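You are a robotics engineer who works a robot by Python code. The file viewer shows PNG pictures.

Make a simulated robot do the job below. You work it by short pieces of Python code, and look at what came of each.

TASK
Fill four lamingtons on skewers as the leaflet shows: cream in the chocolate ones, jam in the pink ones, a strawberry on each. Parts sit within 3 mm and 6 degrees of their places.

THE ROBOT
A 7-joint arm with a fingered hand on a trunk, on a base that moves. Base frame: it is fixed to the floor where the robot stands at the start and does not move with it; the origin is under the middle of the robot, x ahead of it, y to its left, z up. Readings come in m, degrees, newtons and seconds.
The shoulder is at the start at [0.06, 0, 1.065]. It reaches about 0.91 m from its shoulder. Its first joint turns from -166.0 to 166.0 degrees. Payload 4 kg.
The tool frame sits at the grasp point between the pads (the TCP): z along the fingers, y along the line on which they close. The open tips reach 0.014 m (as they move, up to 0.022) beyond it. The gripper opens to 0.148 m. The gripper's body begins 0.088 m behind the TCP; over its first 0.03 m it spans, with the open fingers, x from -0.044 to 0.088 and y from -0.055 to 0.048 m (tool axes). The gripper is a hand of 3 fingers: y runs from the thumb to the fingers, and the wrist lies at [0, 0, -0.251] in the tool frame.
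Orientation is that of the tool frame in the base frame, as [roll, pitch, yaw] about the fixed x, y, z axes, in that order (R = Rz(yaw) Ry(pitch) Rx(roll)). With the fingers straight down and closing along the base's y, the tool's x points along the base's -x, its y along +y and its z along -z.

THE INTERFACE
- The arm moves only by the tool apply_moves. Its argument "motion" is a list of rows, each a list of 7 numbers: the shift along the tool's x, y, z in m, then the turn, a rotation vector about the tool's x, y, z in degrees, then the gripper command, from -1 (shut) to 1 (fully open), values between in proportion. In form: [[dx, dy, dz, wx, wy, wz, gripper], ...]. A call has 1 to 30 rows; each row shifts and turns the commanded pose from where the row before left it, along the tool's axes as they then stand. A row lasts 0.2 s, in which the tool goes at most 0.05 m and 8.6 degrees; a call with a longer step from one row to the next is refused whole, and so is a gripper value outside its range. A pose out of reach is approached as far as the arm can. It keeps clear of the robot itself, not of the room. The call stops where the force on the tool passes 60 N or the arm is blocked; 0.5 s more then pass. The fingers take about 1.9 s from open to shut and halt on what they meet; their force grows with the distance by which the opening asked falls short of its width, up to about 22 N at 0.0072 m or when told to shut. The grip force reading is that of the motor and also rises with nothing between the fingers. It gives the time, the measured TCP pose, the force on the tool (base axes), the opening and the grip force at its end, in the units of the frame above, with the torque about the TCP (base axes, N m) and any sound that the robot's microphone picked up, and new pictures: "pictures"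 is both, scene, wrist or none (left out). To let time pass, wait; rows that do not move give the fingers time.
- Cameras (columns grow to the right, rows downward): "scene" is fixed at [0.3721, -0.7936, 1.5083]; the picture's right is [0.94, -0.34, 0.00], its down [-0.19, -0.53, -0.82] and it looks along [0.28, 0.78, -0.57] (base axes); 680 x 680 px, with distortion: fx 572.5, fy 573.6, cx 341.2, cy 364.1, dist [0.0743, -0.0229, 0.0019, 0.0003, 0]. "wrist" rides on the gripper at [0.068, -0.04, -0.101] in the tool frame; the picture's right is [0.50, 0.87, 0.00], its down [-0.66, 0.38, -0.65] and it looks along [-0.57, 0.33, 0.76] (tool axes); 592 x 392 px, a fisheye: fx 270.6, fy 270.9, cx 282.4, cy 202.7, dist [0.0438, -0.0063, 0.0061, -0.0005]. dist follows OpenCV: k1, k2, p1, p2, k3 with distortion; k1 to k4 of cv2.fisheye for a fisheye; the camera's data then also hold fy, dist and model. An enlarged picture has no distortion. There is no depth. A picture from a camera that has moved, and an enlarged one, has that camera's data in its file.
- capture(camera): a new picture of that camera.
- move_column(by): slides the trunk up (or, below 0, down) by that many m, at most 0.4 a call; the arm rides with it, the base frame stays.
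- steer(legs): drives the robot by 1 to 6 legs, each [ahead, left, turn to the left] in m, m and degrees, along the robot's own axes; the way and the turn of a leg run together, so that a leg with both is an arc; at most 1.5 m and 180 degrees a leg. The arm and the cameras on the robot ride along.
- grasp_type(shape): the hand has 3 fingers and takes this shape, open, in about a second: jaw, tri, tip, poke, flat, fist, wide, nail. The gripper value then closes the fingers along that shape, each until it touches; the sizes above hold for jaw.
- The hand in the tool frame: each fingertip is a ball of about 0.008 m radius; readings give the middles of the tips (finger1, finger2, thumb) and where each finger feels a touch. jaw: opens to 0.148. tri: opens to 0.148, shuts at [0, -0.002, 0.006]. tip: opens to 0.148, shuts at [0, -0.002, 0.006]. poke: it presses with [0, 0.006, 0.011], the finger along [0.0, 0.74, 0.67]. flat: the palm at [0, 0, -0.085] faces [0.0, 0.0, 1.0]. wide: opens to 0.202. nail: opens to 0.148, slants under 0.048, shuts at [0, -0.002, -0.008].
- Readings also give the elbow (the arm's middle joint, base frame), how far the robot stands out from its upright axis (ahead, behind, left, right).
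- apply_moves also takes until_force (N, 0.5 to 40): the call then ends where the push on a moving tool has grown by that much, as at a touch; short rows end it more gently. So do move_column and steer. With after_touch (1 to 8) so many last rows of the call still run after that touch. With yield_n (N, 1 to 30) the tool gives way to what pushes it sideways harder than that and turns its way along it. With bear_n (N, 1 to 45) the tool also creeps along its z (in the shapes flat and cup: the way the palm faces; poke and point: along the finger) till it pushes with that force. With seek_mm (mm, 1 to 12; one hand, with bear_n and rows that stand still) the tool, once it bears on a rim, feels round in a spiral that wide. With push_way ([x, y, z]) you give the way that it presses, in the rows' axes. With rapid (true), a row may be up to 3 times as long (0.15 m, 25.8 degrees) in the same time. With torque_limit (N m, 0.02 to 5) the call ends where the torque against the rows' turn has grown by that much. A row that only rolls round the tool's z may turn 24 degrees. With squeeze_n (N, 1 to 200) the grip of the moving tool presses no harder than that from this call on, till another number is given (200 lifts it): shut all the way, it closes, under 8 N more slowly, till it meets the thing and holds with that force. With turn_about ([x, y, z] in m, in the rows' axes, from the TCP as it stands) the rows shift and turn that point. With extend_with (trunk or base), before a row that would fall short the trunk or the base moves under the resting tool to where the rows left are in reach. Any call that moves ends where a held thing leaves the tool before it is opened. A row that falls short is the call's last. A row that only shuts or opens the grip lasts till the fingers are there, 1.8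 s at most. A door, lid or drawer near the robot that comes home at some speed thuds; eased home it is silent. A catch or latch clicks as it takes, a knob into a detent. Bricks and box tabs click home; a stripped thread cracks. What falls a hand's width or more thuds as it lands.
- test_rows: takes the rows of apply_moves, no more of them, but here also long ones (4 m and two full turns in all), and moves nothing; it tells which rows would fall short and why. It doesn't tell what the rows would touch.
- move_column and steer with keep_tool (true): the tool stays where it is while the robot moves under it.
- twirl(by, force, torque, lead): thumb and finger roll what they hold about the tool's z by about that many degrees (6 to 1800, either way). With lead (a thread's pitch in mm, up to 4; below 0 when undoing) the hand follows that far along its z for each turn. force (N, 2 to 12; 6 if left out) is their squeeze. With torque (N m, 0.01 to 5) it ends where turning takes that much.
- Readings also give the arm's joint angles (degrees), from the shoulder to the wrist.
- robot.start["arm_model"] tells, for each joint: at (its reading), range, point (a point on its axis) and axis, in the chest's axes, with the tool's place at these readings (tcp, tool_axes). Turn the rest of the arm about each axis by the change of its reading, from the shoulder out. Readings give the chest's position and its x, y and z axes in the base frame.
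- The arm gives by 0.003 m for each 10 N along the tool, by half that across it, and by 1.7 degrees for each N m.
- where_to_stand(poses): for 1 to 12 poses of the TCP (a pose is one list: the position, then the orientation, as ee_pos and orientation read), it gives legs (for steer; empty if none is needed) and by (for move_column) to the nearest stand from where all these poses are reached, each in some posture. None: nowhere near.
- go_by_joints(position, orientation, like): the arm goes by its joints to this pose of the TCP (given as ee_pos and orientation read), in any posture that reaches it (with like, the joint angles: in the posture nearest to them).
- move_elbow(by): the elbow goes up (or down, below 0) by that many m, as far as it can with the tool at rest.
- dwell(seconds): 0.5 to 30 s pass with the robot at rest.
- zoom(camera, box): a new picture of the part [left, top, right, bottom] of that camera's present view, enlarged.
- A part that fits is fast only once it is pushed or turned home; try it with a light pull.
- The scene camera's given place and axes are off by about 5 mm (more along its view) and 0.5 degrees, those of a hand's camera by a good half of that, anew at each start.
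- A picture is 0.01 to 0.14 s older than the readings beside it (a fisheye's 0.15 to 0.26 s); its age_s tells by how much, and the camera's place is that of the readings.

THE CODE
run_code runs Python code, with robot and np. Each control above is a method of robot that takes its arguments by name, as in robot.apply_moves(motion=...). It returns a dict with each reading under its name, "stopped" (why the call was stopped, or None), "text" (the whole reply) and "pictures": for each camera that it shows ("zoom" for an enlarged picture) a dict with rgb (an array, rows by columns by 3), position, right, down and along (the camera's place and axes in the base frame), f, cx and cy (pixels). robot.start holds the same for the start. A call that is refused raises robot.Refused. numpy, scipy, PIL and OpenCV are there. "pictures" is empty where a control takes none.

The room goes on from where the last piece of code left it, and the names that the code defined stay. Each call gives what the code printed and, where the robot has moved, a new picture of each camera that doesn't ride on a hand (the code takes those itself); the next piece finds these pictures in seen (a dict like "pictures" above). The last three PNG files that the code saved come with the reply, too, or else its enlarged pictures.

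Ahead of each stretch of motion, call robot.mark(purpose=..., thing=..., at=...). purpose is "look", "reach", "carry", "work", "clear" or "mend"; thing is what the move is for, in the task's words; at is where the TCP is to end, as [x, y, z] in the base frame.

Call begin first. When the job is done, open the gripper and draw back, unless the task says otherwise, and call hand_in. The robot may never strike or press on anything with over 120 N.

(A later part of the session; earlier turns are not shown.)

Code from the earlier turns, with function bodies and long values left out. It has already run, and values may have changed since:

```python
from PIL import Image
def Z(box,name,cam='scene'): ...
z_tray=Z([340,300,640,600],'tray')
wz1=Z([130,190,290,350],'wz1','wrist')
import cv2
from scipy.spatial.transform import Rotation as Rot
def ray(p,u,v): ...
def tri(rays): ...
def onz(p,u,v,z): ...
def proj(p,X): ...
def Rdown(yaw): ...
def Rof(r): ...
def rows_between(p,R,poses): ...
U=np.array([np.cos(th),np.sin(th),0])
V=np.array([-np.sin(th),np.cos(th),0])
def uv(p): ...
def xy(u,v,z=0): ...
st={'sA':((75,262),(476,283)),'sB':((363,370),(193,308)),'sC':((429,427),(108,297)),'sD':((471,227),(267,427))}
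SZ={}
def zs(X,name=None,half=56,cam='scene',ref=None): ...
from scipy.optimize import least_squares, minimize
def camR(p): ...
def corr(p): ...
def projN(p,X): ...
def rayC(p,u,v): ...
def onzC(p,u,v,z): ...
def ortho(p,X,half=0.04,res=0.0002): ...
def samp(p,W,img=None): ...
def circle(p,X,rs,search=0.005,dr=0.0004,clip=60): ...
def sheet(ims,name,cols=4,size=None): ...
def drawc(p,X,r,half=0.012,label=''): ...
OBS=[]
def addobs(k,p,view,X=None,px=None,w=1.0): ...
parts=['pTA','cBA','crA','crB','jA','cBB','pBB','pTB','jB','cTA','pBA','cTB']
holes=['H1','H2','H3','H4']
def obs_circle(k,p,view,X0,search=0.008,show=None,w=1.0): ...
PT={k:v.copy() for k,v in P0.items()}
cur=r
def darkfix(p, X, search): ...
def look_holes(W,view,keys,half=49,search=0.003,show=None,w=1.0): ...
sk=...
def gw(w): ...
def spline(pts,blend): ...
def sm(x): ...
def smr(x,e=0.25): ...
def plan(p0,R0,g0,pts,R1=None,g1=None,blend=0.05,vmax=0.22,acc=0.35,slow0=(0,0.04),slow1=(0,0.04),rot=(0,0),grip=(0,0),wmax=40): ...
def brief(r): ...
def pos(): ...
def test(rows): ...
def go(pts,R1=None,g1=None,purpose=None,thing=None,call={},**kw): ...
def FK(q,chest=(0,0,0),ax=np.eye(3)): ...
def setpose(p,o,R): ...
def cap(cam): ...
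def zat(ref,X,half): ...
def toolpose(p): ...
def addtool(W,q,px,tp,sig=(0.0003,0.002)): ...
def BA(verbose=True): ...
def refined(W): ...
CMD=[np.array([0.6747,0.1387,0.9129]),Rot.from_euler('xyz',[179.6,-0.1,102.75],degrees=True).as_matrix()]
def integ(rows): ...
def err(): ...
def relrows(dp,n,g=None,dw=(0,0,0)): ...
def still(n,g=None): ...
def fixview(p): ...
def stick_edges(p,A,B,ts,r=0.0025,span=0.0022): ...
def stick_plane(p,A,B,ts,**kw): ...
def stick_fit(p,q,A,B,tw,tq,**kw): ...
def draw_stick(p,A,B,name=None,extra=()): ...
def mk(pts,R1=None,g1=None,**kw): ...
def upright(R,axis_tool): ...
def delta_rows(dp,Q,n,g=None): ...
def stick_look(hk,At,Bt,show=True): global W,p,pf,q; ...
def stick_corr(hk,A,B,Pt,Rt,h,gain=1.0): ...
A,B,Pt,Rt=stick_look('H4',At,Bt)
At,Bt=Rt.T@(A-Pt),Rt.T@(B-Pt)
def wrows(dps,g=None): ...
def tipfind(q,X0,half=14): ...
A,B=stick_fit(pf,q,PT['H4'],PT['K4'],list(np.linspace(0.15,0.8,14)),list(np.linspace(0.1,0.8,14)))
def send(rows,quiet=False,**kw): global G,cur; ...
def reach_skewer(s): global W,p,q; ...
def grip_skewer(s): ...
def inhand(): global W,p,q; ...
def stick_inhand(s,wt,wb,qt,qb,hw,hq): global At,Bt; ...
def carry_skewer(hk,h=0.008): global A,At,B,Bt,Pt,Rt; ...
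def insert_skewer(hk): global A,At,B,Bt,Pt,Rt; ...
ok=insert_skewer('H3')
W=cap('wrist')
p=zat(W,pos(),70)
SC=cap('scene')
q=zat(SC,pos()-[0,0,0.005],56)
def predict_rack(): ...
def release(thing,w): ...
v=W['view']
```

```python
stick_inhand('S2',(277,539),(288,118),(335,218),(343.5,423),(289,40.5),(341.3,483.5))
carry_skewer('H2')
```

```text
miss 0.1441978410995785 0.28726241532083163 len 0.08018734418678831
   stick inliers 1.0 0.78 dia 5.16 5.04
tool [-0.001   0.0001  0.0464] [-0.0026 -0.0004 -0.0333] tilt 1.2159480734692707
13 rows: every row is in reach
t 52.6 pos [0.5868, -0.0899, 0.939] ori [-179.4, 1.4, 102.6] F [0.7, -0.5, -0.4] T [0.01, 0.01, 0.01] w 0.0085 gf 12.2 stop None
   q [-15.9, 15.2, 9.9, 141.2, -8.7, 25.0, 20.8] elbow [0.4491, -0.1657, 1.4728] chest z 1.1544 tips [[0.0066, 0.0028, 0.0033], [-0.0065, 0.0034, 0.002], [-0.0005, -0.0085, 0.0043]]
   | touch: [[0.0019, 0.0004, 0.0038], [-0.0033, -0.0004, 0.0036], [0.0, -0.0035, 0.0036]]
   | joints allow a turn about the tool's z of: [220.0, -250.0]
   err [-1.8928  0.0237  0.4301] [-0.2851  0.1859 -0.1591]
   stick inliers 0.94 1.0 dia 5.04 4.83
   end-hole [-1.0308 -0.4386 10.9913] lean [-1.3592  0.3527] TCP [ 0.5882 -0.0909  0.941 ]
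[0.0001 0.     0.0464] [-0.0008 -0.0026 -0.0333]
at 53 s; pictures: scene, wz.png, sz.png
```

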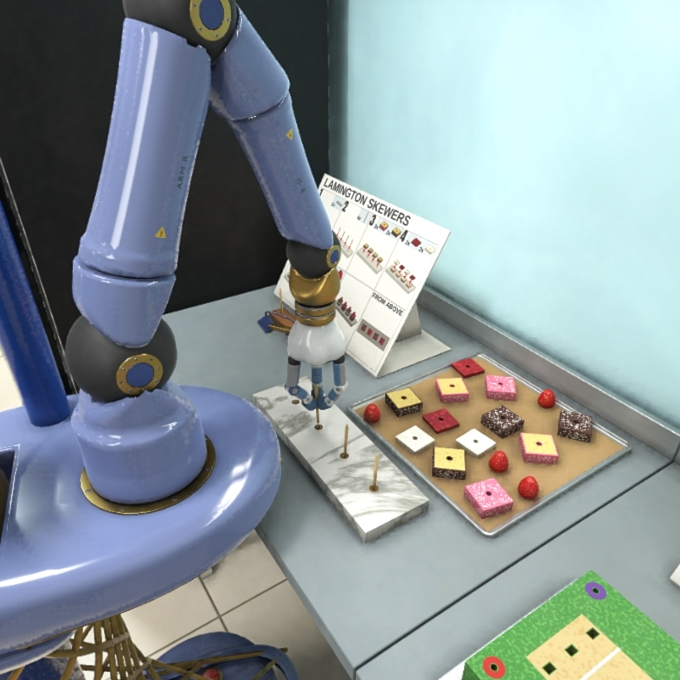

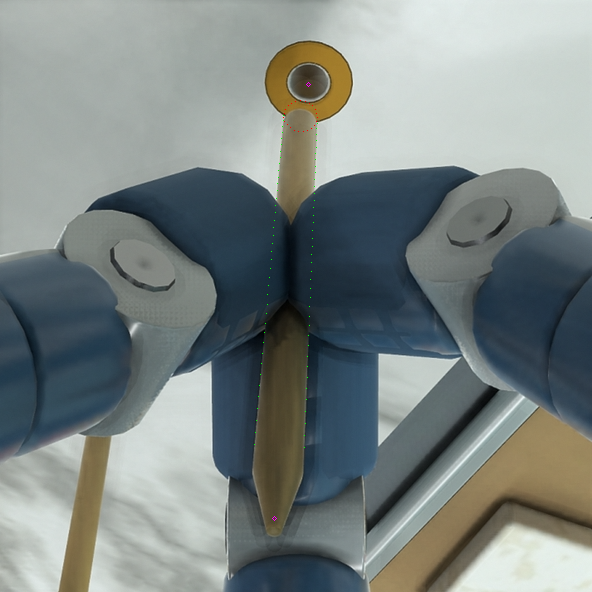

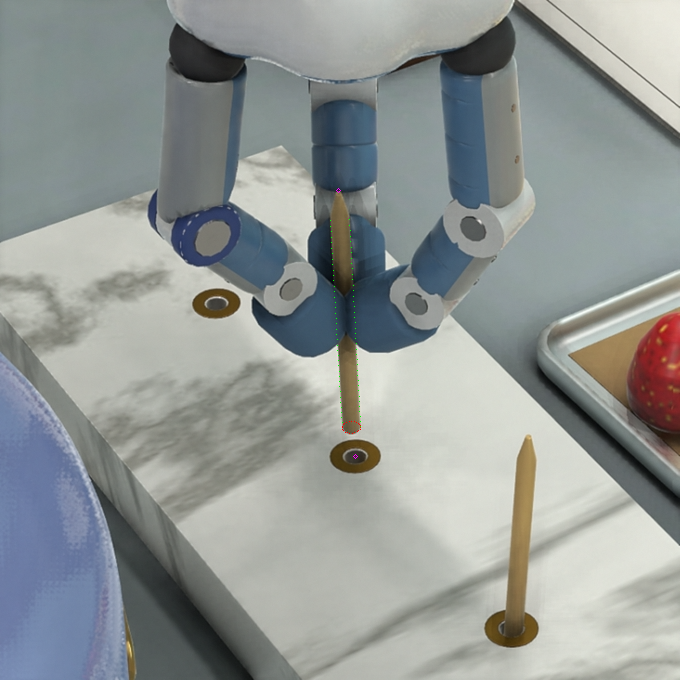

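```python
ok=insert_skewer('H2');print(ok)
if ok:
    release('skewer',0.035);predict_rack();reach_skewer('S1')
```

```text
stick inliers 0.94 1.0 dia 5.04 4.92
   end-hole [0.7254 0.3394 0.3183] lean [-0.0385 -0.0345] TCP [ 0.5908 -0.0903  0.9304]
t 56.0 pos [0.5887, -0.09, 0.9136] ori [-178.2, 0.5, 102.7] F [-0.6, 0.2, -0.2] T [0.03, 0.0, -0.03] w 0.0086 gf 12.5 stop stopped in row 9: the force on the tool changed by as much as was asked; the commanded pose now lies on the row's line, as far along as the tool got
   q [-15.6, 20.7, 9.1, 140.4, -9.1, 21.4, 20.1] elbow [0.4753, -0.1581, 1.4558] chest z 1.1543 tips [[0.006, 0.0032, 0.0022], [-0.0065, 0.0034, 0.002], [-0.0005, -0.0085, 0.0043]]
   | touch: [[0.0022, -0.0005, 0.0044], [-0.003, 0.0001, 0.0031], [-0.0003, -0.004, 0.0035]]
   | joints allow a turn about the tool's z of: [230.0, -250.0]
   | stopped in row 9: the force on the tool changed by as much as was asked; the commanded pose now lies on the row's line, as far along as the tool got
   err [-1.3993  0.1103  0.    ] [-0.0253  0.1952 -0.0737]
depth 16.481734449687146
True
S2 [0.646  0.2509 0.881 ] [0.6463 0.2512 0.9452] [0.6458 0.2509 0.881 ] [0.6459 0.2504 0.881 ]
S1 [0.6329 0.3056 0.881 ] [0.6333 0.3052 0.9452] [0.6328 0.3056 0.881 ] [0.633  0.3058 0.881 ]
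17 rows: every row is in reach
t 61.4 pos [0.6328, 0.3052, 0.9121] ori [-179.6, 0.2, 102.6] F [-0.7, -0.5, 0.4] T [-0.02, -0.02, -0.02] w 0.035 gf 0.0 stop None
   q [-51.6, 58.1, 14.6, 65.1, -14.2, 58.8, 54.5] elbow [0.5111, 0.0393, 1.306] chest z 1.1544 tips [[0.0223, 0.0116, 0.0068], [-0.0219, 0.0125, 0.0059], [-0.0002, -0.0249, 0.0067]]
   | joints allow a turn about the tool's z of: [150.0, -250.0]
   err [-0.0291 -0.389  -1.4   ] [-0.2829  0.3464 -0.1507]
[0.6328 0.3056 0.9135]
at 61 s; pictures: scene, wz.png, sz.png
```

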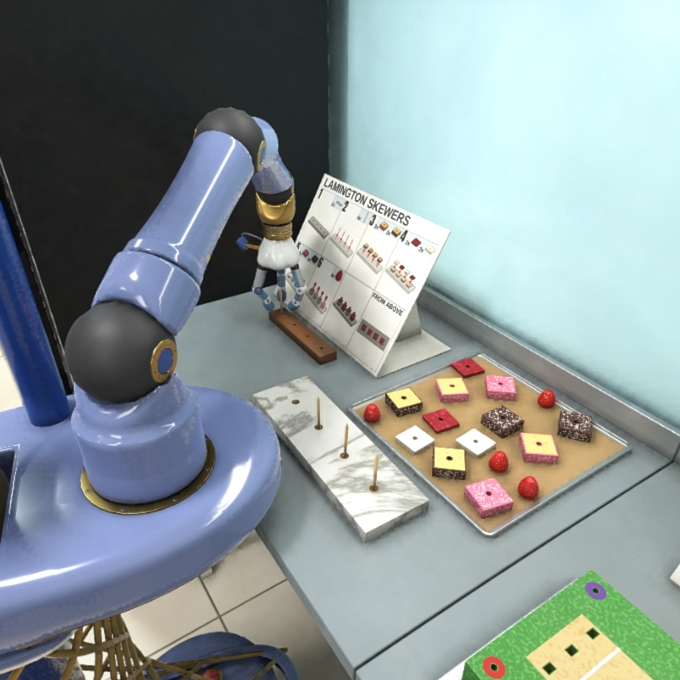

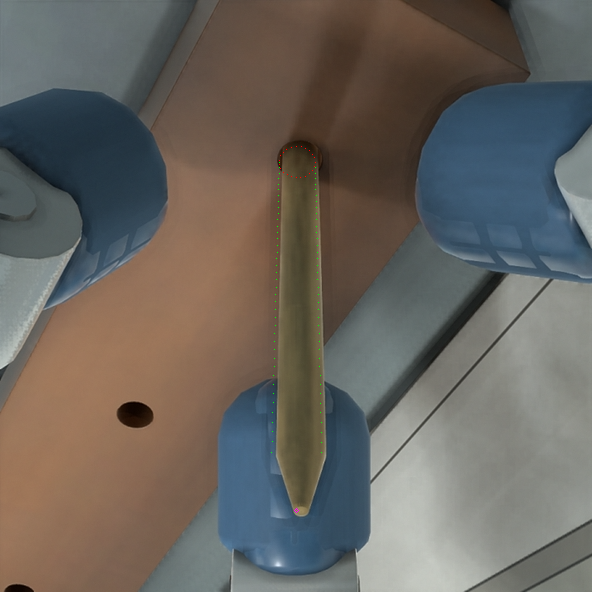

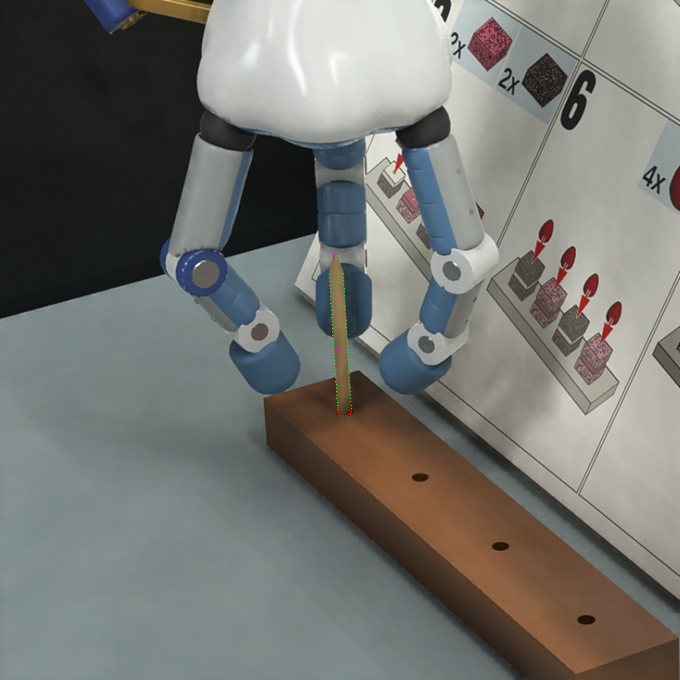

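```python
v=W['view'];addobs('S1t',p,v,px=(301,511));addobs('S1b',p,v,px=(300,160));addobs('S2b',p,v,px=(135.5,414.5));addobs('S2b',q,'s',px=(420,477.3))
OBS[:]=[o for o in OBS if not(o['k'][:2]=='S1' and o['view']=='w0')]
sd=BA()
grip_skewer('S1');inhand()
```

```text
wrist(tool axes) [-1.0904  0.1802 -0.1152] [-0.0186 -0.0681  0.1168] sd [0.5535 0.7932 0.7796] scene [-1.7742  0.5775  5.3752] [ 0.2904  0.2602 -0.1598]
rms 0.115 [('pBB', 'w0', 0.4), ('S2t', 's', 0.38), ('cTB', 'w0', 0.33), ('S3t', 's', 0.27)]
centre by [ 1.6599 -0.1472  0.    ]
t 64.5 pos [0.635, 0.3048, 0.9112] ori [-179.6, 0.2, 102.6] F [0.2, 0.4, -0.4] T [-0.01, 0.01, 0.02] w 0.0006 gf 11.8 stop None
   q [-51.5, 58.2, 14.6, 65.0, -14.2, 58.8, 54.4] elbow [0.5108, 0.037, 1.3042] chest z 1.1544 tips [[0.0075, 0.0036, 0.0062], [-0.0068, 0.0034, 0.0059], [0.0001, -0.0076, 0.0056]]
   | touch: [[0.0018, 0.0006, 0.0056], [-0.0026, 0.0025, 0.0064], [0.0, -0.0015, 0.0052]]
   | joints allow a turn about the tool's z of: [150.0, -250.0]
   err [ 0.5111 -0.6418 -2.3   ] [-0.2829  0.3464 -0.1507]
t 65.8 pos [0.6322, 0.3059, 0.9521] ori [-179.6, 0.2, 102.6] F [0.0, 0.5, -0.1] T [0.01, -0.01, -0.03] w 0.0007 gf 11.8 stop None
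   q [-51.4, 54.9, 15.0, 64.2, -13.4, 62.8, 53.9] elbow [0.5079, 0.0291, 1.3167] chest z 1.1544 tips [[0.0066, 0.0044, 0.006], [-0.0062, 0.0037, 0.0055], [0.0001, -0.0076, 0.0056]]
   | touch: [[0.0018, 0.0015, 0.0061], [-0.002, 0.0014, 0.0062], [0.0009, -0.0014, 0.0051]]
   | joints allow a turn about the tool's z of: [140.0, -250.0]
   err [-2.2889  0.4582 -1.4   ] [-0.2829  0.3464 -0.1507]
at 66 s; pictures: scene, wz.png, sz.png
```

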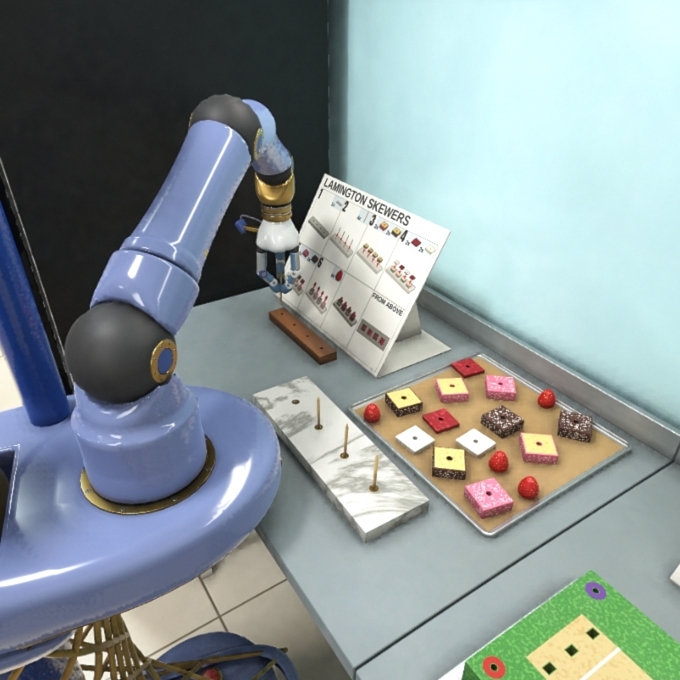

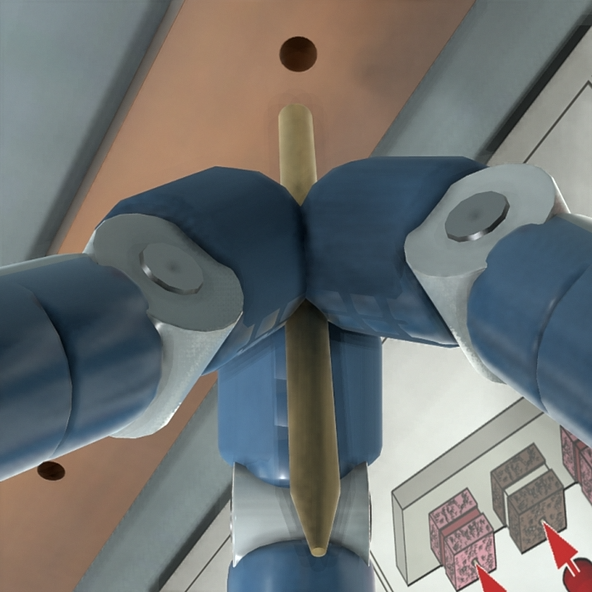

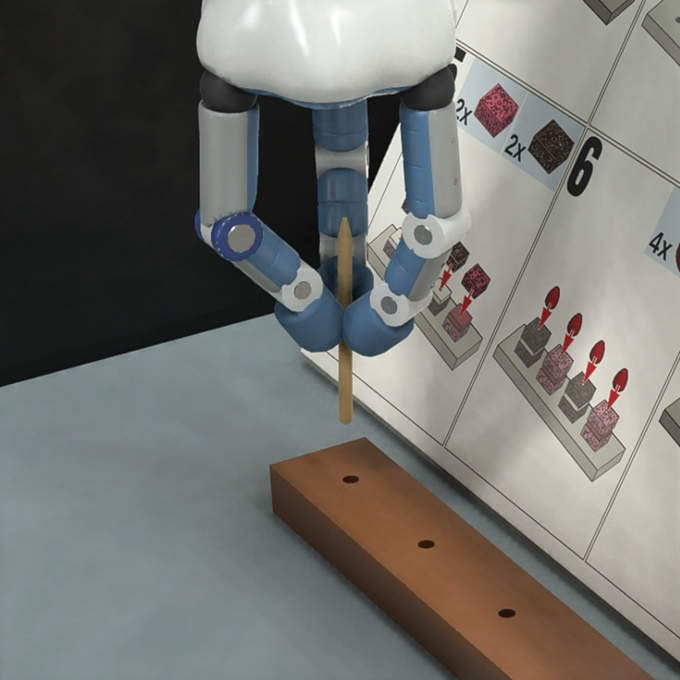

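```python
stick_inhand('S1',(318.5,551),(295.5,117),(345,218),(346,420),(298,54),(350.7,479.5))
carry_skewer('H1')
```

```text
miss 0.19596402676555996 0.3075294303310631 len 0.07970062587195739
   stick inliers 0.94 0.94 dia 5.13 4.95
tool [-0.0016 -0.0005  0.0463] [-0.0028  0.0028 -0.0334] tilt 2.5587895062859354
12 rows: every row is in reach
t 68.7 pos [0.5698, -0.0103, 0.9365] ori [178.0, 1.0, 102.6] F [0.3, -0.4, 0.4] T [0.01, 0.01, 0.03] w 0.0014 gf 11.8 stop None
   q [-30.0, 17.5, 11.6, 138.0, -13.1, 24.0, 40.2] elbow [0.4421, -0.1322, 1.4647] chest z 1.1544 tips [[0.0064, 0.0032, 0.0062], [-0.0062, 0.0037, 0.0055], [0.0001, -0.0076, 0.0056]]
   | touch: [[0.0017, 0.0027, 0.0055], [-0.0025, 0.0021, 0.0052], [0.0003, -0.0009, 0.0056]]
   | joints allow a turn about the tool's z of: [210.0, -260.0]
   err [-0.5145  1.0885 -1.531 ] [-0.248   0.3718 -0.139 ]
   stick inliers 0.88 0.94 dia 5.03 4.79
   end-hole [-1.7395  1.0836  7.5882] lean [1.5813 1.0592] TCP [ 0.5706 -0.0108  0.9375]
[-0.0005 -0.002   0.0462] [-0.0009  0.0033 -0.0334]
at 69 s; pictures: scene, wz.png, sz.png
```

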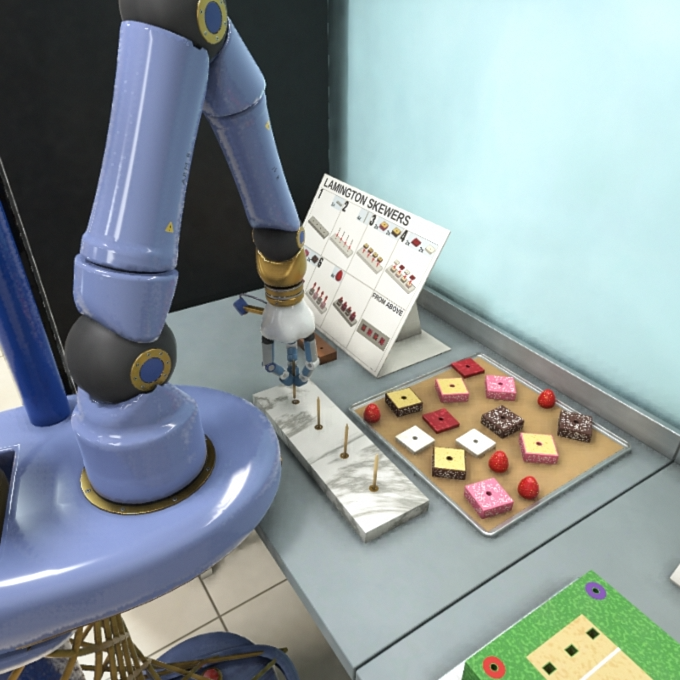

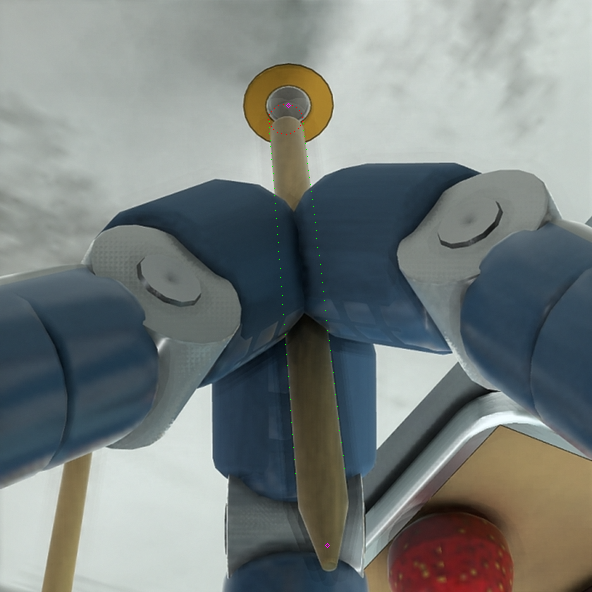

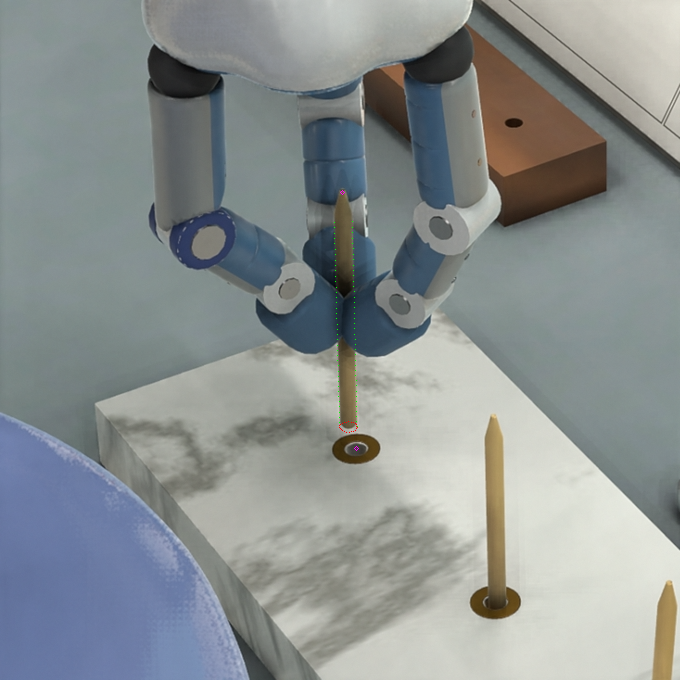

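```python
ok=insert_skewer('H1');print(ok)
if ok: release('skewer',0.035)
W=cap('wrist');p=zat(W,pos(),70);Image.fromarray(p['rgb']).save('wz.png')
SC=cap('scene');q=zat(SC,(PT['H2']+PT['H3'])/2+[0,0,0.03],85);Image.fromarray(q['rgb']).save('sz.png')
```

```text
stick inliers 0.88 1.0 dia 5.07 4.8
   end-hole [0.7616 0.3912 3.0387] lean [-0.7073 -0.2521] TCP [ 0.5708 -0.0119  0.9328]
t 72.2 pos [0.5705, -0.0129, 0.9131] ori [176.2, 0.4, 102.7] F [0.2, 1.0, 1.7] T [0.02, 0.03, -0.02] w 0.001 gf 12.0 stop stopped in row 10: the force on the tool changed by as much as was asked; the commanded pose now lies on the row's line, as far along as the tool got
   q [-33.4, 21.0, 7.6, 140.3, -17.2, 16.3, 44.2] elbow [0.4571, -0.1176, 1.4568] chest z 1.1544 tips [[0.0072, 0.0039, 0.006], [-0.0062, 0.0037, 0.0055], [0.0003, -0.0068, 0.0051]]
   | touch: [[0.002, 0.0028, 0.0062], [-0.0026, 0.003, 0.0059], [-0.0013, -0.0005, 0.0047]]
   | joints allow a turn about the tool's z of: [210.0, -270.0]
   | stopped in row 10: the force on the tool changed by as much as was asked; the commanded pose now lies on the row's line, as far along as the tool got
   err [0.4841 0.8184 0.    ] [-0.326   0.3297 -0.0188]
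depth 16.161321275791394
True
at 74 s; pictures: scene, wz.png, sz.png
```

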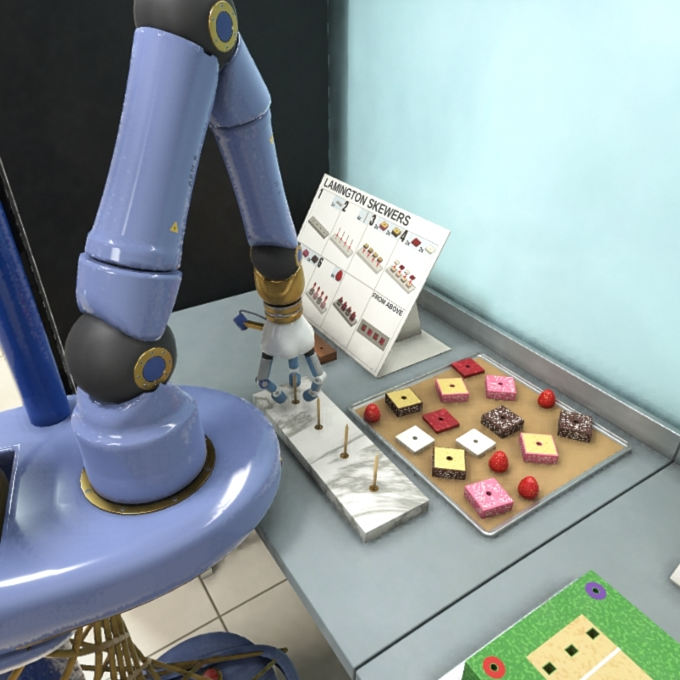

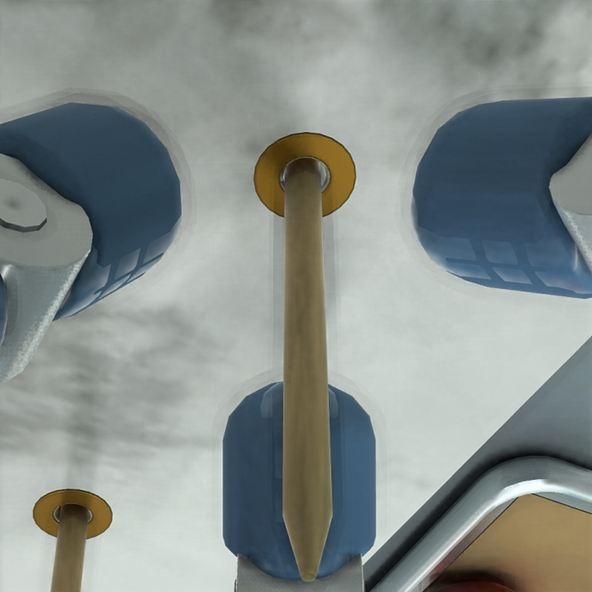

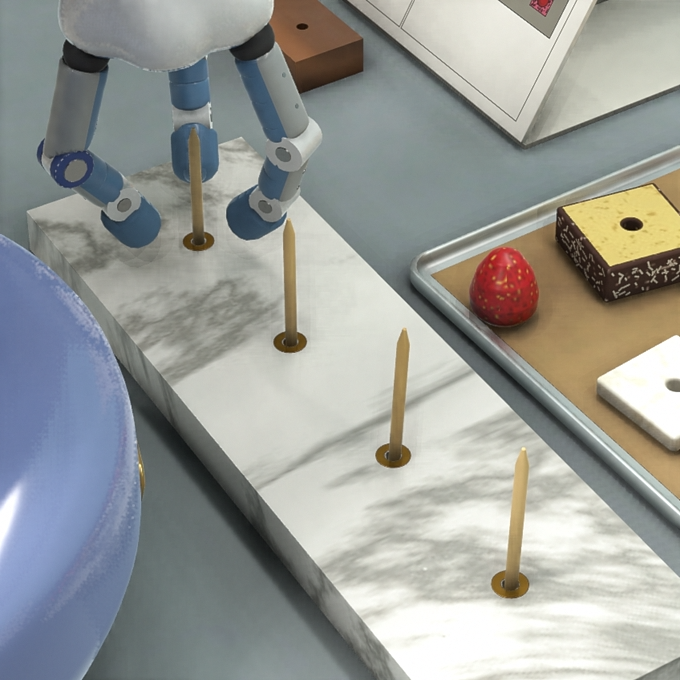

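```python
obs_circle('H1',p,W['view'],PT['H1'],0.002);obs_circle('H2',p,W['view'],PT['H2'],0.002)
PT['K1']=PT['H1']+[0,0,0.064];addobs('K1',p,W['view'],px=(309,577));addobs('K1',q,'s',px=(193,126))
sd=BA()
for k in holes+['K1','K4']:print(k,PT[k],uv(PT[k]))
def sqpts(C,yaw,a,n=15,m=0.8):
    t=np.linspace(-m,m,n)*a/2;P=[];N=[]
    for i in range(4):
        an=np.radians(yaw+90*i);nn=np.array([np.cos(an),np.sin(an),0]);tt=np.array([-nn[1],nn[0],0])
        P.append(C+nn*a/2+t[:,None]*tt);N.append(np.tile(nn,(n,1)))
    return np.array(P),np.array(N)
def sqscore(p,img,C,yaw,a,dr=0.0005,sides=None):
    P,N=sqpts(C,yaw,a,21);d=samp(p,P+N*dr,img)-samp(p,P-N*dr,img)
    s=np.sqrt(np.linalg.norm(d.mean(1),axis=-1))*0.5+0.5*np.sqrt(np.linalg.norm(d,axis=-1)).mean(1)
    return s.mean() if sides is None else s[sides].mean()
def sqfit(p,C,yaws=np.arange(0,90,1.5),sizes=np.arange(0.044,0.054,0.001),sides=None):
    img=p['rgb'].astype(np.float32)
    b=max((sqscore(p,img,C,y,a,0.0008,sides),y,a) for y in yaws for a in sizes)
    o=minimize(lambda v:-sqscore(p,img,C,v[0],v[1]*1e-3,0.0005,sides),[b[1],b[2]*1e3],method='Nelder-Mead',options=dict(initial_simplex=np.array([b[1],b[2]*1e3])+np.array([[0,0],[1,0],[0,0.5]])))
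    return o.x[0],o.x[1]*1e-3
def drawsq(p,C,yaw,a,label='',half=0.04,res=0.0003):
    im=ortho(p,C,half,res).copy();n=im.shape[0]//2;P,_=sqpts(C,yaw,a,12,1.0)
    for X in P.reshape(-1,3):cv2.circle(im,(int(round(n-(X-C)@V/res)),int(round(n-(X-C)@U/res))),1,(0,255,0),-1)
    cv2.putText(im,label,(2,14),0,0.5,(0,0,255),1);return im
SQ={};ims=[]
for k in parts:
    y,a_=sqfit(SZ[k],PT[k]);SQ[k]=[y,a_];ims.append(drawsq(SZ[k],PT[k],y,a_,k));print(k,PT[k],uv(PT[k]),'yaw',round(y,1),'rel',round((y-12.75+45)%90-45,1),'size',round(a_*1e3,1))
sheet(ims,'c1')
d=PT['H1']-PT['H4'];print('row angle',np.degrees(np.arctan2(d[1],d[0]))-90)
```

```text
wrist(tool axes) [-1.0827  0.1781  0.1486] [-0.0114 -0.0532  0.1381] sd [0.534  0.7622 0.7667] scene [-2.0904  0.9331  5.8244] [ 0.2977  0.2761 -0.1541]
rms 0.121 [('S2t', 's', 0.39), ('pBB', 'w0', 0.39), ('cTB', 'w0', 0.32), ('S3t', 's', 0.26)]
H1 [ 0.5722 -0.013   0.8833] [ 0.5553 -0.1389]
H2 [ 0.5889 -0.0912  0.8833] [ 0.5542 -0.2189]
H3 [ 0.6056 -0.1696  0.8834] [ 0.5532 -0.2991]
H4 [ 0.6224 -0.248   0.8834] [ 0.5523 -0.3792]
K1 [ 0.5713 -0.0171  0.9476] [ 0.5535 -0.1427]
K4 [ 0.6261 -0.2458  0.9474] [ 0.5564 -0.3779]
pTA [ 0.7751 -0.3127  0.8835] [ 0.6869 -0.476 ] yaw 0.9 rel -11.8 size 49.8
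cBA [ 0.7568 -0.2303  0.8843] [ 0.6873 -0.3917] yaw 61.7 rel -41.0 size 45.8
crA [ 0.7335 -0.1598  0.8732] [ 0.6801 -0.3178] yaw 18.2 rel 5.4 size 46.8
crB [ 0.8234 -0.1996  0.8733] [ 0.7591 -0.3764] yaw 19.1 rel 6.4 size 46.7
jA [ 0.7971 -0.1302  0.8733] [ 0.7487 -0.3029] yaw 5.4 rel -7.4 size 45.8
cBB [ 0.7563 -0.067   0.8843] [ 0.7228 -0.2323] yaw 2.9 rel -9.9 size 45.7
pBB [ 0.8545 -0.0639  0.8843] [ 0.8193 -0.2509] yaw 75.6 rel -27.1 size 45.8
pTB [ 0.9416 -0.0873  0.8835] [ 0.8992 -0.293 ] yaw 61.3 rel -41.4 size 49.6
jB [ 0.9232 -0.0052  0.8733] [ 0.8993 -0.2088] yaw 5.1 rel -7.6 size 46.1
cTA [ 0.891  -0.1724  0.8835] [ 0.831  -0.3648] yaw 13.7 rel 1.0 size 49.9
pBA [ 0.9077 -0.2474  0.8843] [ 0.8308 -0.4416] yaw 64.2 rel -38.5 size 45.7
cTB [ 0.9988 -0.2214  0.8835] [ 0.9253 -0.4364] yaw 49.7 rel 37.0 size 49.6
row angle 12.040090954719247
at 74 s; pictures: c1.png
```

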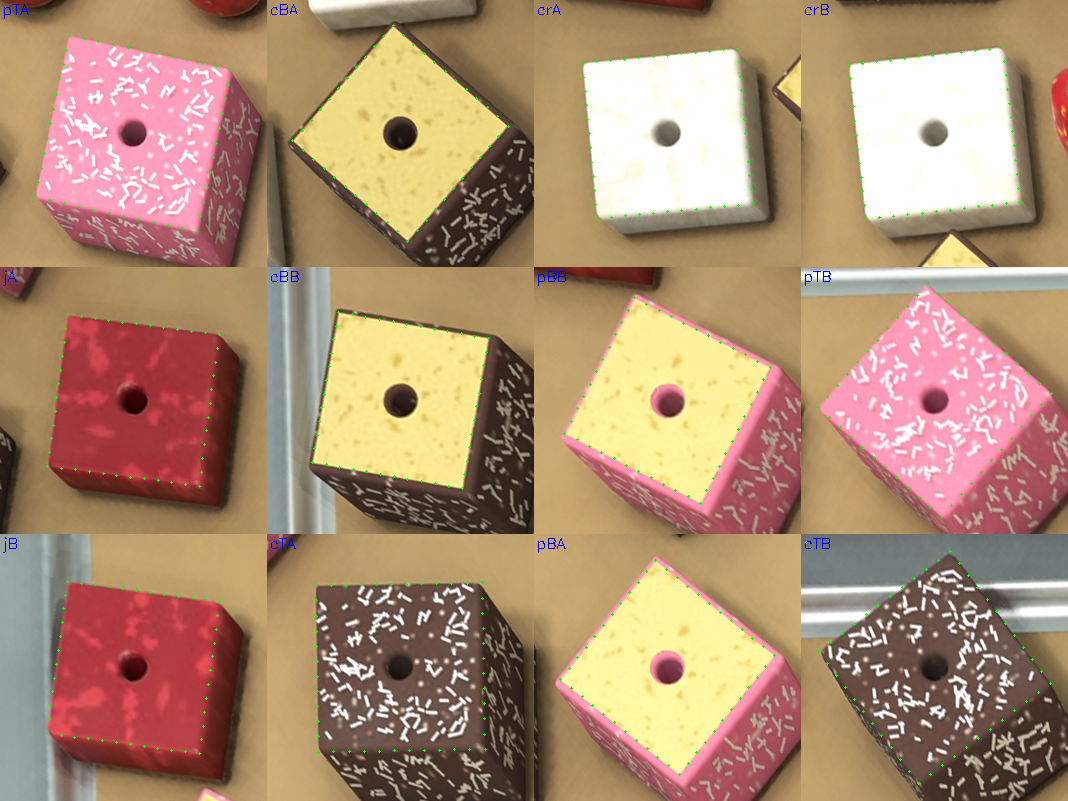

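```python
for k in parts:
    p_=SZ[k];img=p_['rgb'].astype(np.float32);a_=0.047 if k[:2] in('cr','jA','jB') else 0.05;SQ[k][1]=a_
    o,_=corr(p_);P,N=sqpts(PT[k],SQ[k][0],a_,21);res=[]
    for i in range(4):
        d=o-PT[k];d[2]=0
        if N[i,0]@d/np.linalg.norm(d)>0.5:
            hs=np.arange(0.004,0.028,0.0002);v=np.array([samp(p_,P[i]-[0,0,h],img).mean(0) for h in hs]);g=np.linalg.norm(np.gradient(v,axis=0),axis=1);res.append(round(hs[g.argmax()]*1e3,1))
    print(k,res)
sheet([SZ[k]['rgb'][240:440,240:440].repeat(2,0).repeat(2,1) for k in ('sA','sB','sC','sD')],'c1')
im=ortho(z_tray,xy(0.78,-0.36,0.8635),0.2,0.0004).copy();Image.fromarray(im).save('c2.png')
```

```text
pTA [np.float64(16.8), np.float64(16.8)]
cBA [np.float64(19.6)]
crA [np.float64(6.4), np.float64(6.6)]
crB [np.float64(6.6), np.float64(6.8)]
jA [np.float64(6.8), np.float64(9.4)]
cBB [np.float64(9.6), np.float64(20.0)]
pBB [np.float64(20.0)]
pTB [np.float64(19.0)]
jB [np.float64(8.8), np.float64(9.2)]
cTA [np.float64(18.8), np.float64(4.0)]
pBA [np.float64(18.0)]
cTB [np.float64(18.8)]
at 74 s; pictures: c1.png, c2.png
```

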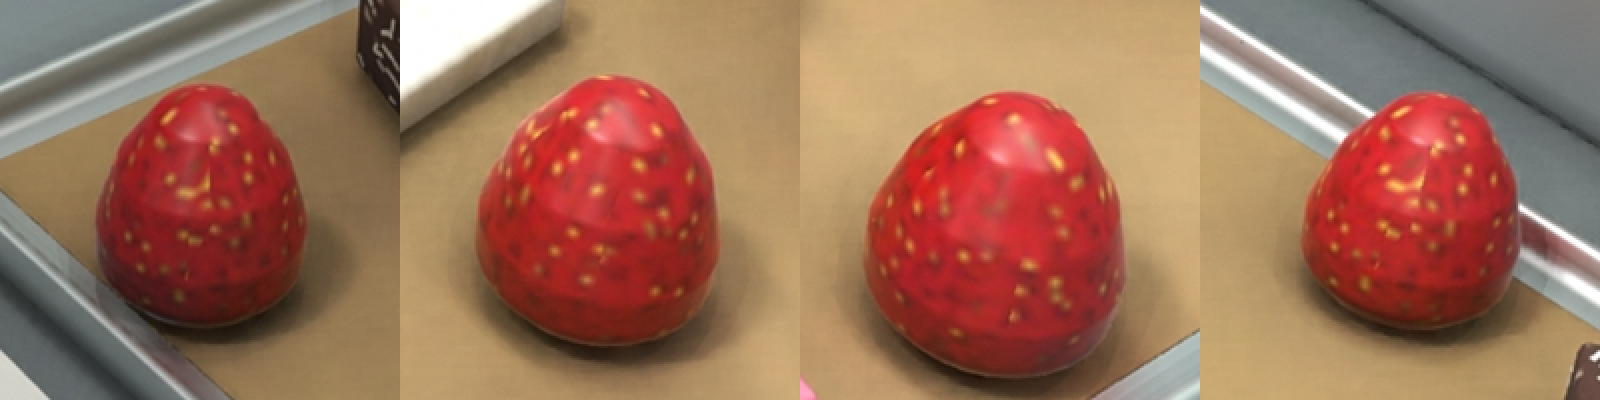

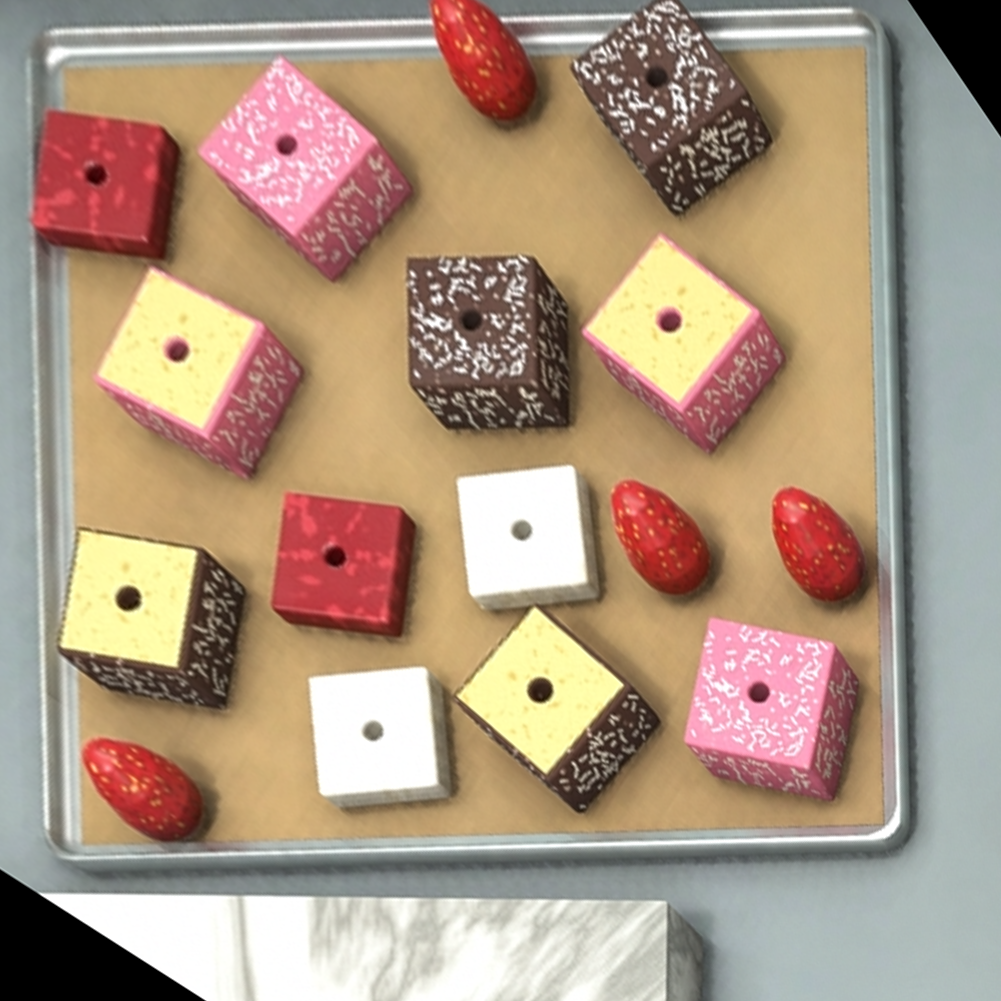

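```python
ZF=0.8655;ROW=12.04
for k,(ua,ub) in st.items():
    X,e=tri([rayC(z_tray,*ua),rayC(wz1,*ub)]);PT[k]=X;print(k,X,uv(X),e)
paper=[onzC(z_tray,*projN(z_tray,xy(0.78+(500-r_)*0.0004,-0.36+(500-c_)*0.0004,0.8635)),ZF) for c_,r_ in [(63,68),(866,47),(885,826),(82,845)]]
print([uv(x) for x in paper])
TH={k:(0.008 if SQ[k][1]<0.048 else 0.018) for k in parts};berries=['sA','sB','sC','sD']
def dbox(X,C,yaw,a,z0,z1):
    an=np.radians(yaw);d=X-C;x=d[...,0]*np.cos(an)+d[...,1]*np.sin(an);y=-d[...,0]*np.sin(an)+d[...,1]*np.cos(an)
    q=np.stack([abs(x)-a/2,abs(y)-a/2,np.maximum(z0-X[...,2],X[...,2]-z1)],-1)
    return np.linalg.norm(np.maximum(q,0),axis=-1)+np.minimum(q.max(-1),0)
def dseg(X,a,b):
    t=np.clip(((X-a)@(b-a))/((b-a)@(b-a)),0,1);return np.linalg.norm(X-a-t[...,None]*(b-a),axis=-1)
pc=np.mean(paper,0);rim=[x+np.sign((x-pc)@U)*U*0.007+np.sign((x-pc)@V)*V*0.007+[0,0,0.0025] for x in paper]
def fingerpts(P,R,r):
    sl=np.radians(np.interp(r,[0.01,0.025,0.082],[55,42,0]));out=[]
    for d in ([0.866,0.5,0],[-0.866,0.5,0],[0,-1,0]):
        d=np.array(d)
        for s in np.linspace(0,0.045,10):out.append(P+R@(d*(r+s*np.sin(sl))+[0,0,0.006-s*np.cos(sl)]))
    return np.array(out)
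def clearance(X,left):
    c={}
    for k in left:
        if k in parts:c[k]=dbox(X,PT[k],SQ[k][0],SQ[k][1],ZF,ZF+TH[k]).min()-0.0085
        else:
            b=np.array([PT[k][0],PT[k][1],ZF]);c[k]=min((np.linalg.norm(X-b-[0,0,0.012],axis=1)-0.0155).min(),(np.linalg.norm(X-b-[0,0,0.024],axis=1)-0.010).min())-0.0085
    c['rim']=min(dseg(X,rim[i],rim[(i+1)%4]).min() for i in range(4))-0.003-0.0085
    return c
def options(k,left,htip,offs=(0.0,0.002,0.004),side=0.0045):
    a_=SQ[k][1];r=(a_/2+0.0085+side)/0.866
    for i in range(4):
        yaw=(SQ[k][0]+90*i+40)%360-40;R=Rdown(yaw);out=[]
        for off in offs:
            P=np.array([PT[k][0],PT[k][1],ZF+htip+0.006])-R[:,1]*off
            X=np.concatenate([fingerpts(P+[0,0,dz],R,r) for dz in (0,0.005,0.01,0.02)]);c=clearance(X,[x for x in left if x!=k]);m=min(c,key=c.get);out.append('%s %.1f'%(m,c[m]*1e3))
        print('  ',k,'yaw %.1f'%yaw,'r %.1f'%(r*1e3),out)
left=parts+berries
for k in ['cBB','pBB','cBA','pBA']:options(k,left,0.012);left=[x for x in left if x!=k]
for k in ['crA','jA','crB','jB']:options(k,left,0.008);left=[x for x in left if x!=k]
for k in ['cTA','pTB','cTB','pTA']:options(k,left,0.012);left=[x for x in left if x!=k]
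```

```text
sA [ 0.688  -0.0844  0.8783] [ 0.6524 -0.2342] 0.0003789451332846657
sB [ 0.8282 -0.2576  0.8776] [ 0.7509 -0.434 ] 2.8482103272555952e-05
sC [ 0.8391 -0.3175  0.8794] [ 0.7483 -0.4949] 0.001190041977206514
sD [ 0.9945 -0.1504  0.8797] [ 0.9367 -0.3662] 0.00014260225332486296
[array([ 0.9504, -0.1873]), array([ 0.9588, -0.5075]), array([ 0.6482, -0.5151]), array([ 0.6406, -0.1949])]
   cBB yaw 2.9 r 43.9 ['rim -1.4', 'rim -1.9', 'rim -2.0']
   cBB yaw 92.9 r 43.9 ['jA -2.6', 'jA -2.5', 'jA -2.5']
   cBB yaw 182.9 r 43.9 ['jA 5.3', 'jA 5.4', 'jA 5.4']
   cBB yaw 272.9 r 43.9 ['rim -0.8', 'rim -0.6', 'rim -0.4']
   pBB yaw 75.6 r 43.9 ['jB 8.7', 'jB 10.4', 'jB 12.1']
   pBB yaw 165.6 r 43.9 ['jB 13.9', 'jB 15.8', 'jA 15.5']
   pBB yaw 255.6 r 43.9 ['jA 3.1', 'jA 3.8', 'pTB 3.4']
   pBB yaw -14.4 r 43.9 ['pTB 10.0', 'pTB 9.4', 'pTB 9.0']
   cBA yaw 61.7 r 43.9 ['crB -0.7', 'crB 0.5', 'crB 1.7']
   cBA yaw 151.7 r 43.9 ['crB 0.1', 'crB 1.4', 'crB 2.8']
   cBA yaw 241.7 r 43.9 ['rim 0.5', 'rim 1.4', 'rim 2.5']
   cBA yaw -28.3 r 43.9 ['rim -0.1', 'rim 0.7', 'rim 1.6']
   pBA yaw 64.2 r 43.9 ['cTB 8.0', 'cTB 9.8', 'crB 8.4']
   pBA yaw 154.2 r 43.9 ['cTA -1.6', 'cTA -0.1', 'cTA 1.3']
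   pBA yaw 244.2 r 43.9 ['cTA -3.7', 'cTA -2.6', 'cTA -1.4']
   pBA yaw -25.8 r 43.9 ['cTA 6.8', 'cTA 5.8', 'cTA 5.0']
   crA yaw 18.2 r 42.1 ['rim -1.2', 'rim -1.3', 'rim -1.4']
   crA yaw 108.2 r 42.1 ['rim -5.8', 'rim -6.0', 'rim -5.5']
   crA yaw 198.2 r 42.1 ['rim -3.6', 'rim -3.5', 'rim -3.4']
   crA yaw 288.2 r 42.1 ['jA -7.0', 'jA -8.5', 'jA -8.5']
   jA yaw 5.4 r 42.1 ['cTA 9.7', 'cTA 10.2', 'cTA 10.9']
   jA yaw 95.4 r 42.1 ['crB 0.4', 'crB 0.9', 'crB 1.3']
   jA yaw 185.4 r 42.1 ['crB 0.0', 'crB -1.6', 'crB -3.0']
   jA yaw 275.4 r 42.1 ['crB 12.7', 'crB 11.4', 'crB 10.3']
   crB yaw 19.1 r 42.1 ['cTA -1.9', 'cTA -3.1', 'cTA -4.1']
   crB yaw 109.1 r 42.1 ['sB 16.8', 'sB 15.0', 'sB 13.3']
   crB yaw 199.1 r 42.1 ['sB -6.1', 'sB -7.1', 'sB -7.8']
   crB yaw 289.1 r 42.1 ['cTA -8.2', 'cTA -9.8', 'cTA -9.8']
   jB yaw 5.1 r 42.1 ['rim 4.0', 'rim 5.9', 'rim 7.8']
   jB yaw 95.1 r 42.1 ['rim -3.6', 'rim -3.4', 'rim -3.2']
   jB yaw 185.1 r 42.1 ['rim -6.0', 'rim -5.4', 'pTB -6.3']
   jB yaw 275.1 r 42.1 ['rim 1.9', 'rim 1.6', 'rim 1.3']
   cTA yaw 13.7 r 43.9 ['pTB 30.7', 'pTB 29.8', 'pTB 29.0']
   cTA yaw 103.7 r 43.9 ['pTB 16.3', 'pTB 17.5', 'pTB 18.7']
   cTA yaw 193.7 r 43.9 ['pTB 17.4', 'pTB 18.7', 'pTB 20.1']
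   cTA yaw 283.7 r 43.9 ['sD 30.5', 'sD 28.8', 'sD 27.0']
   pTB yaw 61.3 r 43.9 ['rim 9.8', 'rim 11.2', 'rim 12.5']
   pTB yaw 151.3 r 43.9 ['rim 9.1', 'rim 10.3', 'rim 11.5']
   pTB yaw 241.3 r 43.9 ['sD 17.7', 'sD 16.5', 'sD 15.4']
   pTB yaw -28.7 r 43.9 ['sD 11.4', 'sD 11.6', 'sD 12.0']
   cTB yaw 49.7 r 43.9 ['rim -0.7', 'rim -1.2', 'rim -1.6']
   cTB yaw 139.7 r 43.9 ['rim -1.9', 'rim -2.0', 'rim -1.8']
   cTB yaw 229.7 r 43.9 ['sD 4.0', 'rim 3.7', 'rim 2.8']
   cTB yaw 319.7 r 43.9 ['rim -1.6', 'rim -1.9', 'rim -2.0']
   pTA yaw 0.9 r 43.9 ['rim -0.8', 'rim -0.6', 'rim -0.4']
   pTA yaw 90.9 r 43.9 ['rim -1.5', 'rim -1.8', 'rim -2.0']
   pTA yaw 180.9 r 43.9 ['rim -1.7', 'rim -2.0', 'rim -1.9']
   pTA yaw 270.9 r 43.9 ['sC -5.3', 'sC -7.0', 'sC -8.5']
at 74 s; pictures: none, as the robot has not moved
```

```python
GR={}
def grasp_pose(k,yaw,htip,off=0.002,tilt=None):
    R=Rdown(yaw)
    if tilt is not None:R=Rot.from_rotvec(tilt,degrees=True).as_matrix()@R
    return np.array([PT[k][0],PT[k][1],ZF+htip])-R@np.array([0,off,0.006]),R
def wopen(r):return 2*(r-0.008)
def reach_part(k,yaw,thing,htip=0.0125,off=0.002,r=0.044,hover=0.028,tilt=None,zsafe=0.985):
    P,R=grasp_pose(k,yaw,htip,off,tilt);GR.update(k=k,P=P,R=R,thing=thing,yaw=yaw,htip=htip,off=off,tilt=tilt)
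    up=CMD[0].copy();rise=max(zsafe-up[2],0.03);up[2]+=rise+0.01
    mid=P+[0,0,0.085];mid[2]=max(mid[2],0.975)
    go([up,mid,P+[0,0,hover]],R,gw(wopen(r)),'reach',thing,blend=[0.03,0.05],rot=(rise-0.01,0.02),grip=(rise-0.015,0.03))
def look(keys=(),half=70,save=True):
    global W,p,q,SC
    W=cap('wrist');SC=cap('scene')
    if save:Image.fromarray(W['rgb']).save('w.png')
reach_part('cBB',182.9,'chocolate bottom')
look();p=zat(W,PT['cBB'],110);Image.fromarray(p['rgb']).save('wz.png')
q=zat(SC,PT['cBB']+[0,0,0.02],56);Image.fromarray(q['rgb']).save('sz.png')
```

```text
16 rows: every row is in reach
t 77.2 pos [0.7576, -0.0675, 0.911] ori [-179.9, -0.2, -177.1] F [0.3, -0.1, -0.1] T [0.0, 0.01, 0.0] w 0.0713 gf 0.1 stop None
   q [-1.4, 38.6, 20.9, 107.5, -21.4, 37.9, -57.5] elbow [0.5657, -0.1877, 1.3968] chest z 1.1544 tips [[0.0371, 0.0216, 0.0064], [-0.0376, 0.0222, 0.0059], [0.0008, -0.0434, 0.0055]]
   | joints allow a turn about the tool's z of: [300.0, -150.0]
   err [ 1.2164  1.5033 -1.    ] [-0.11    0.1947  0.0002]
at 77 s; pictures: scene, w.png, wz.png, sz.png
```

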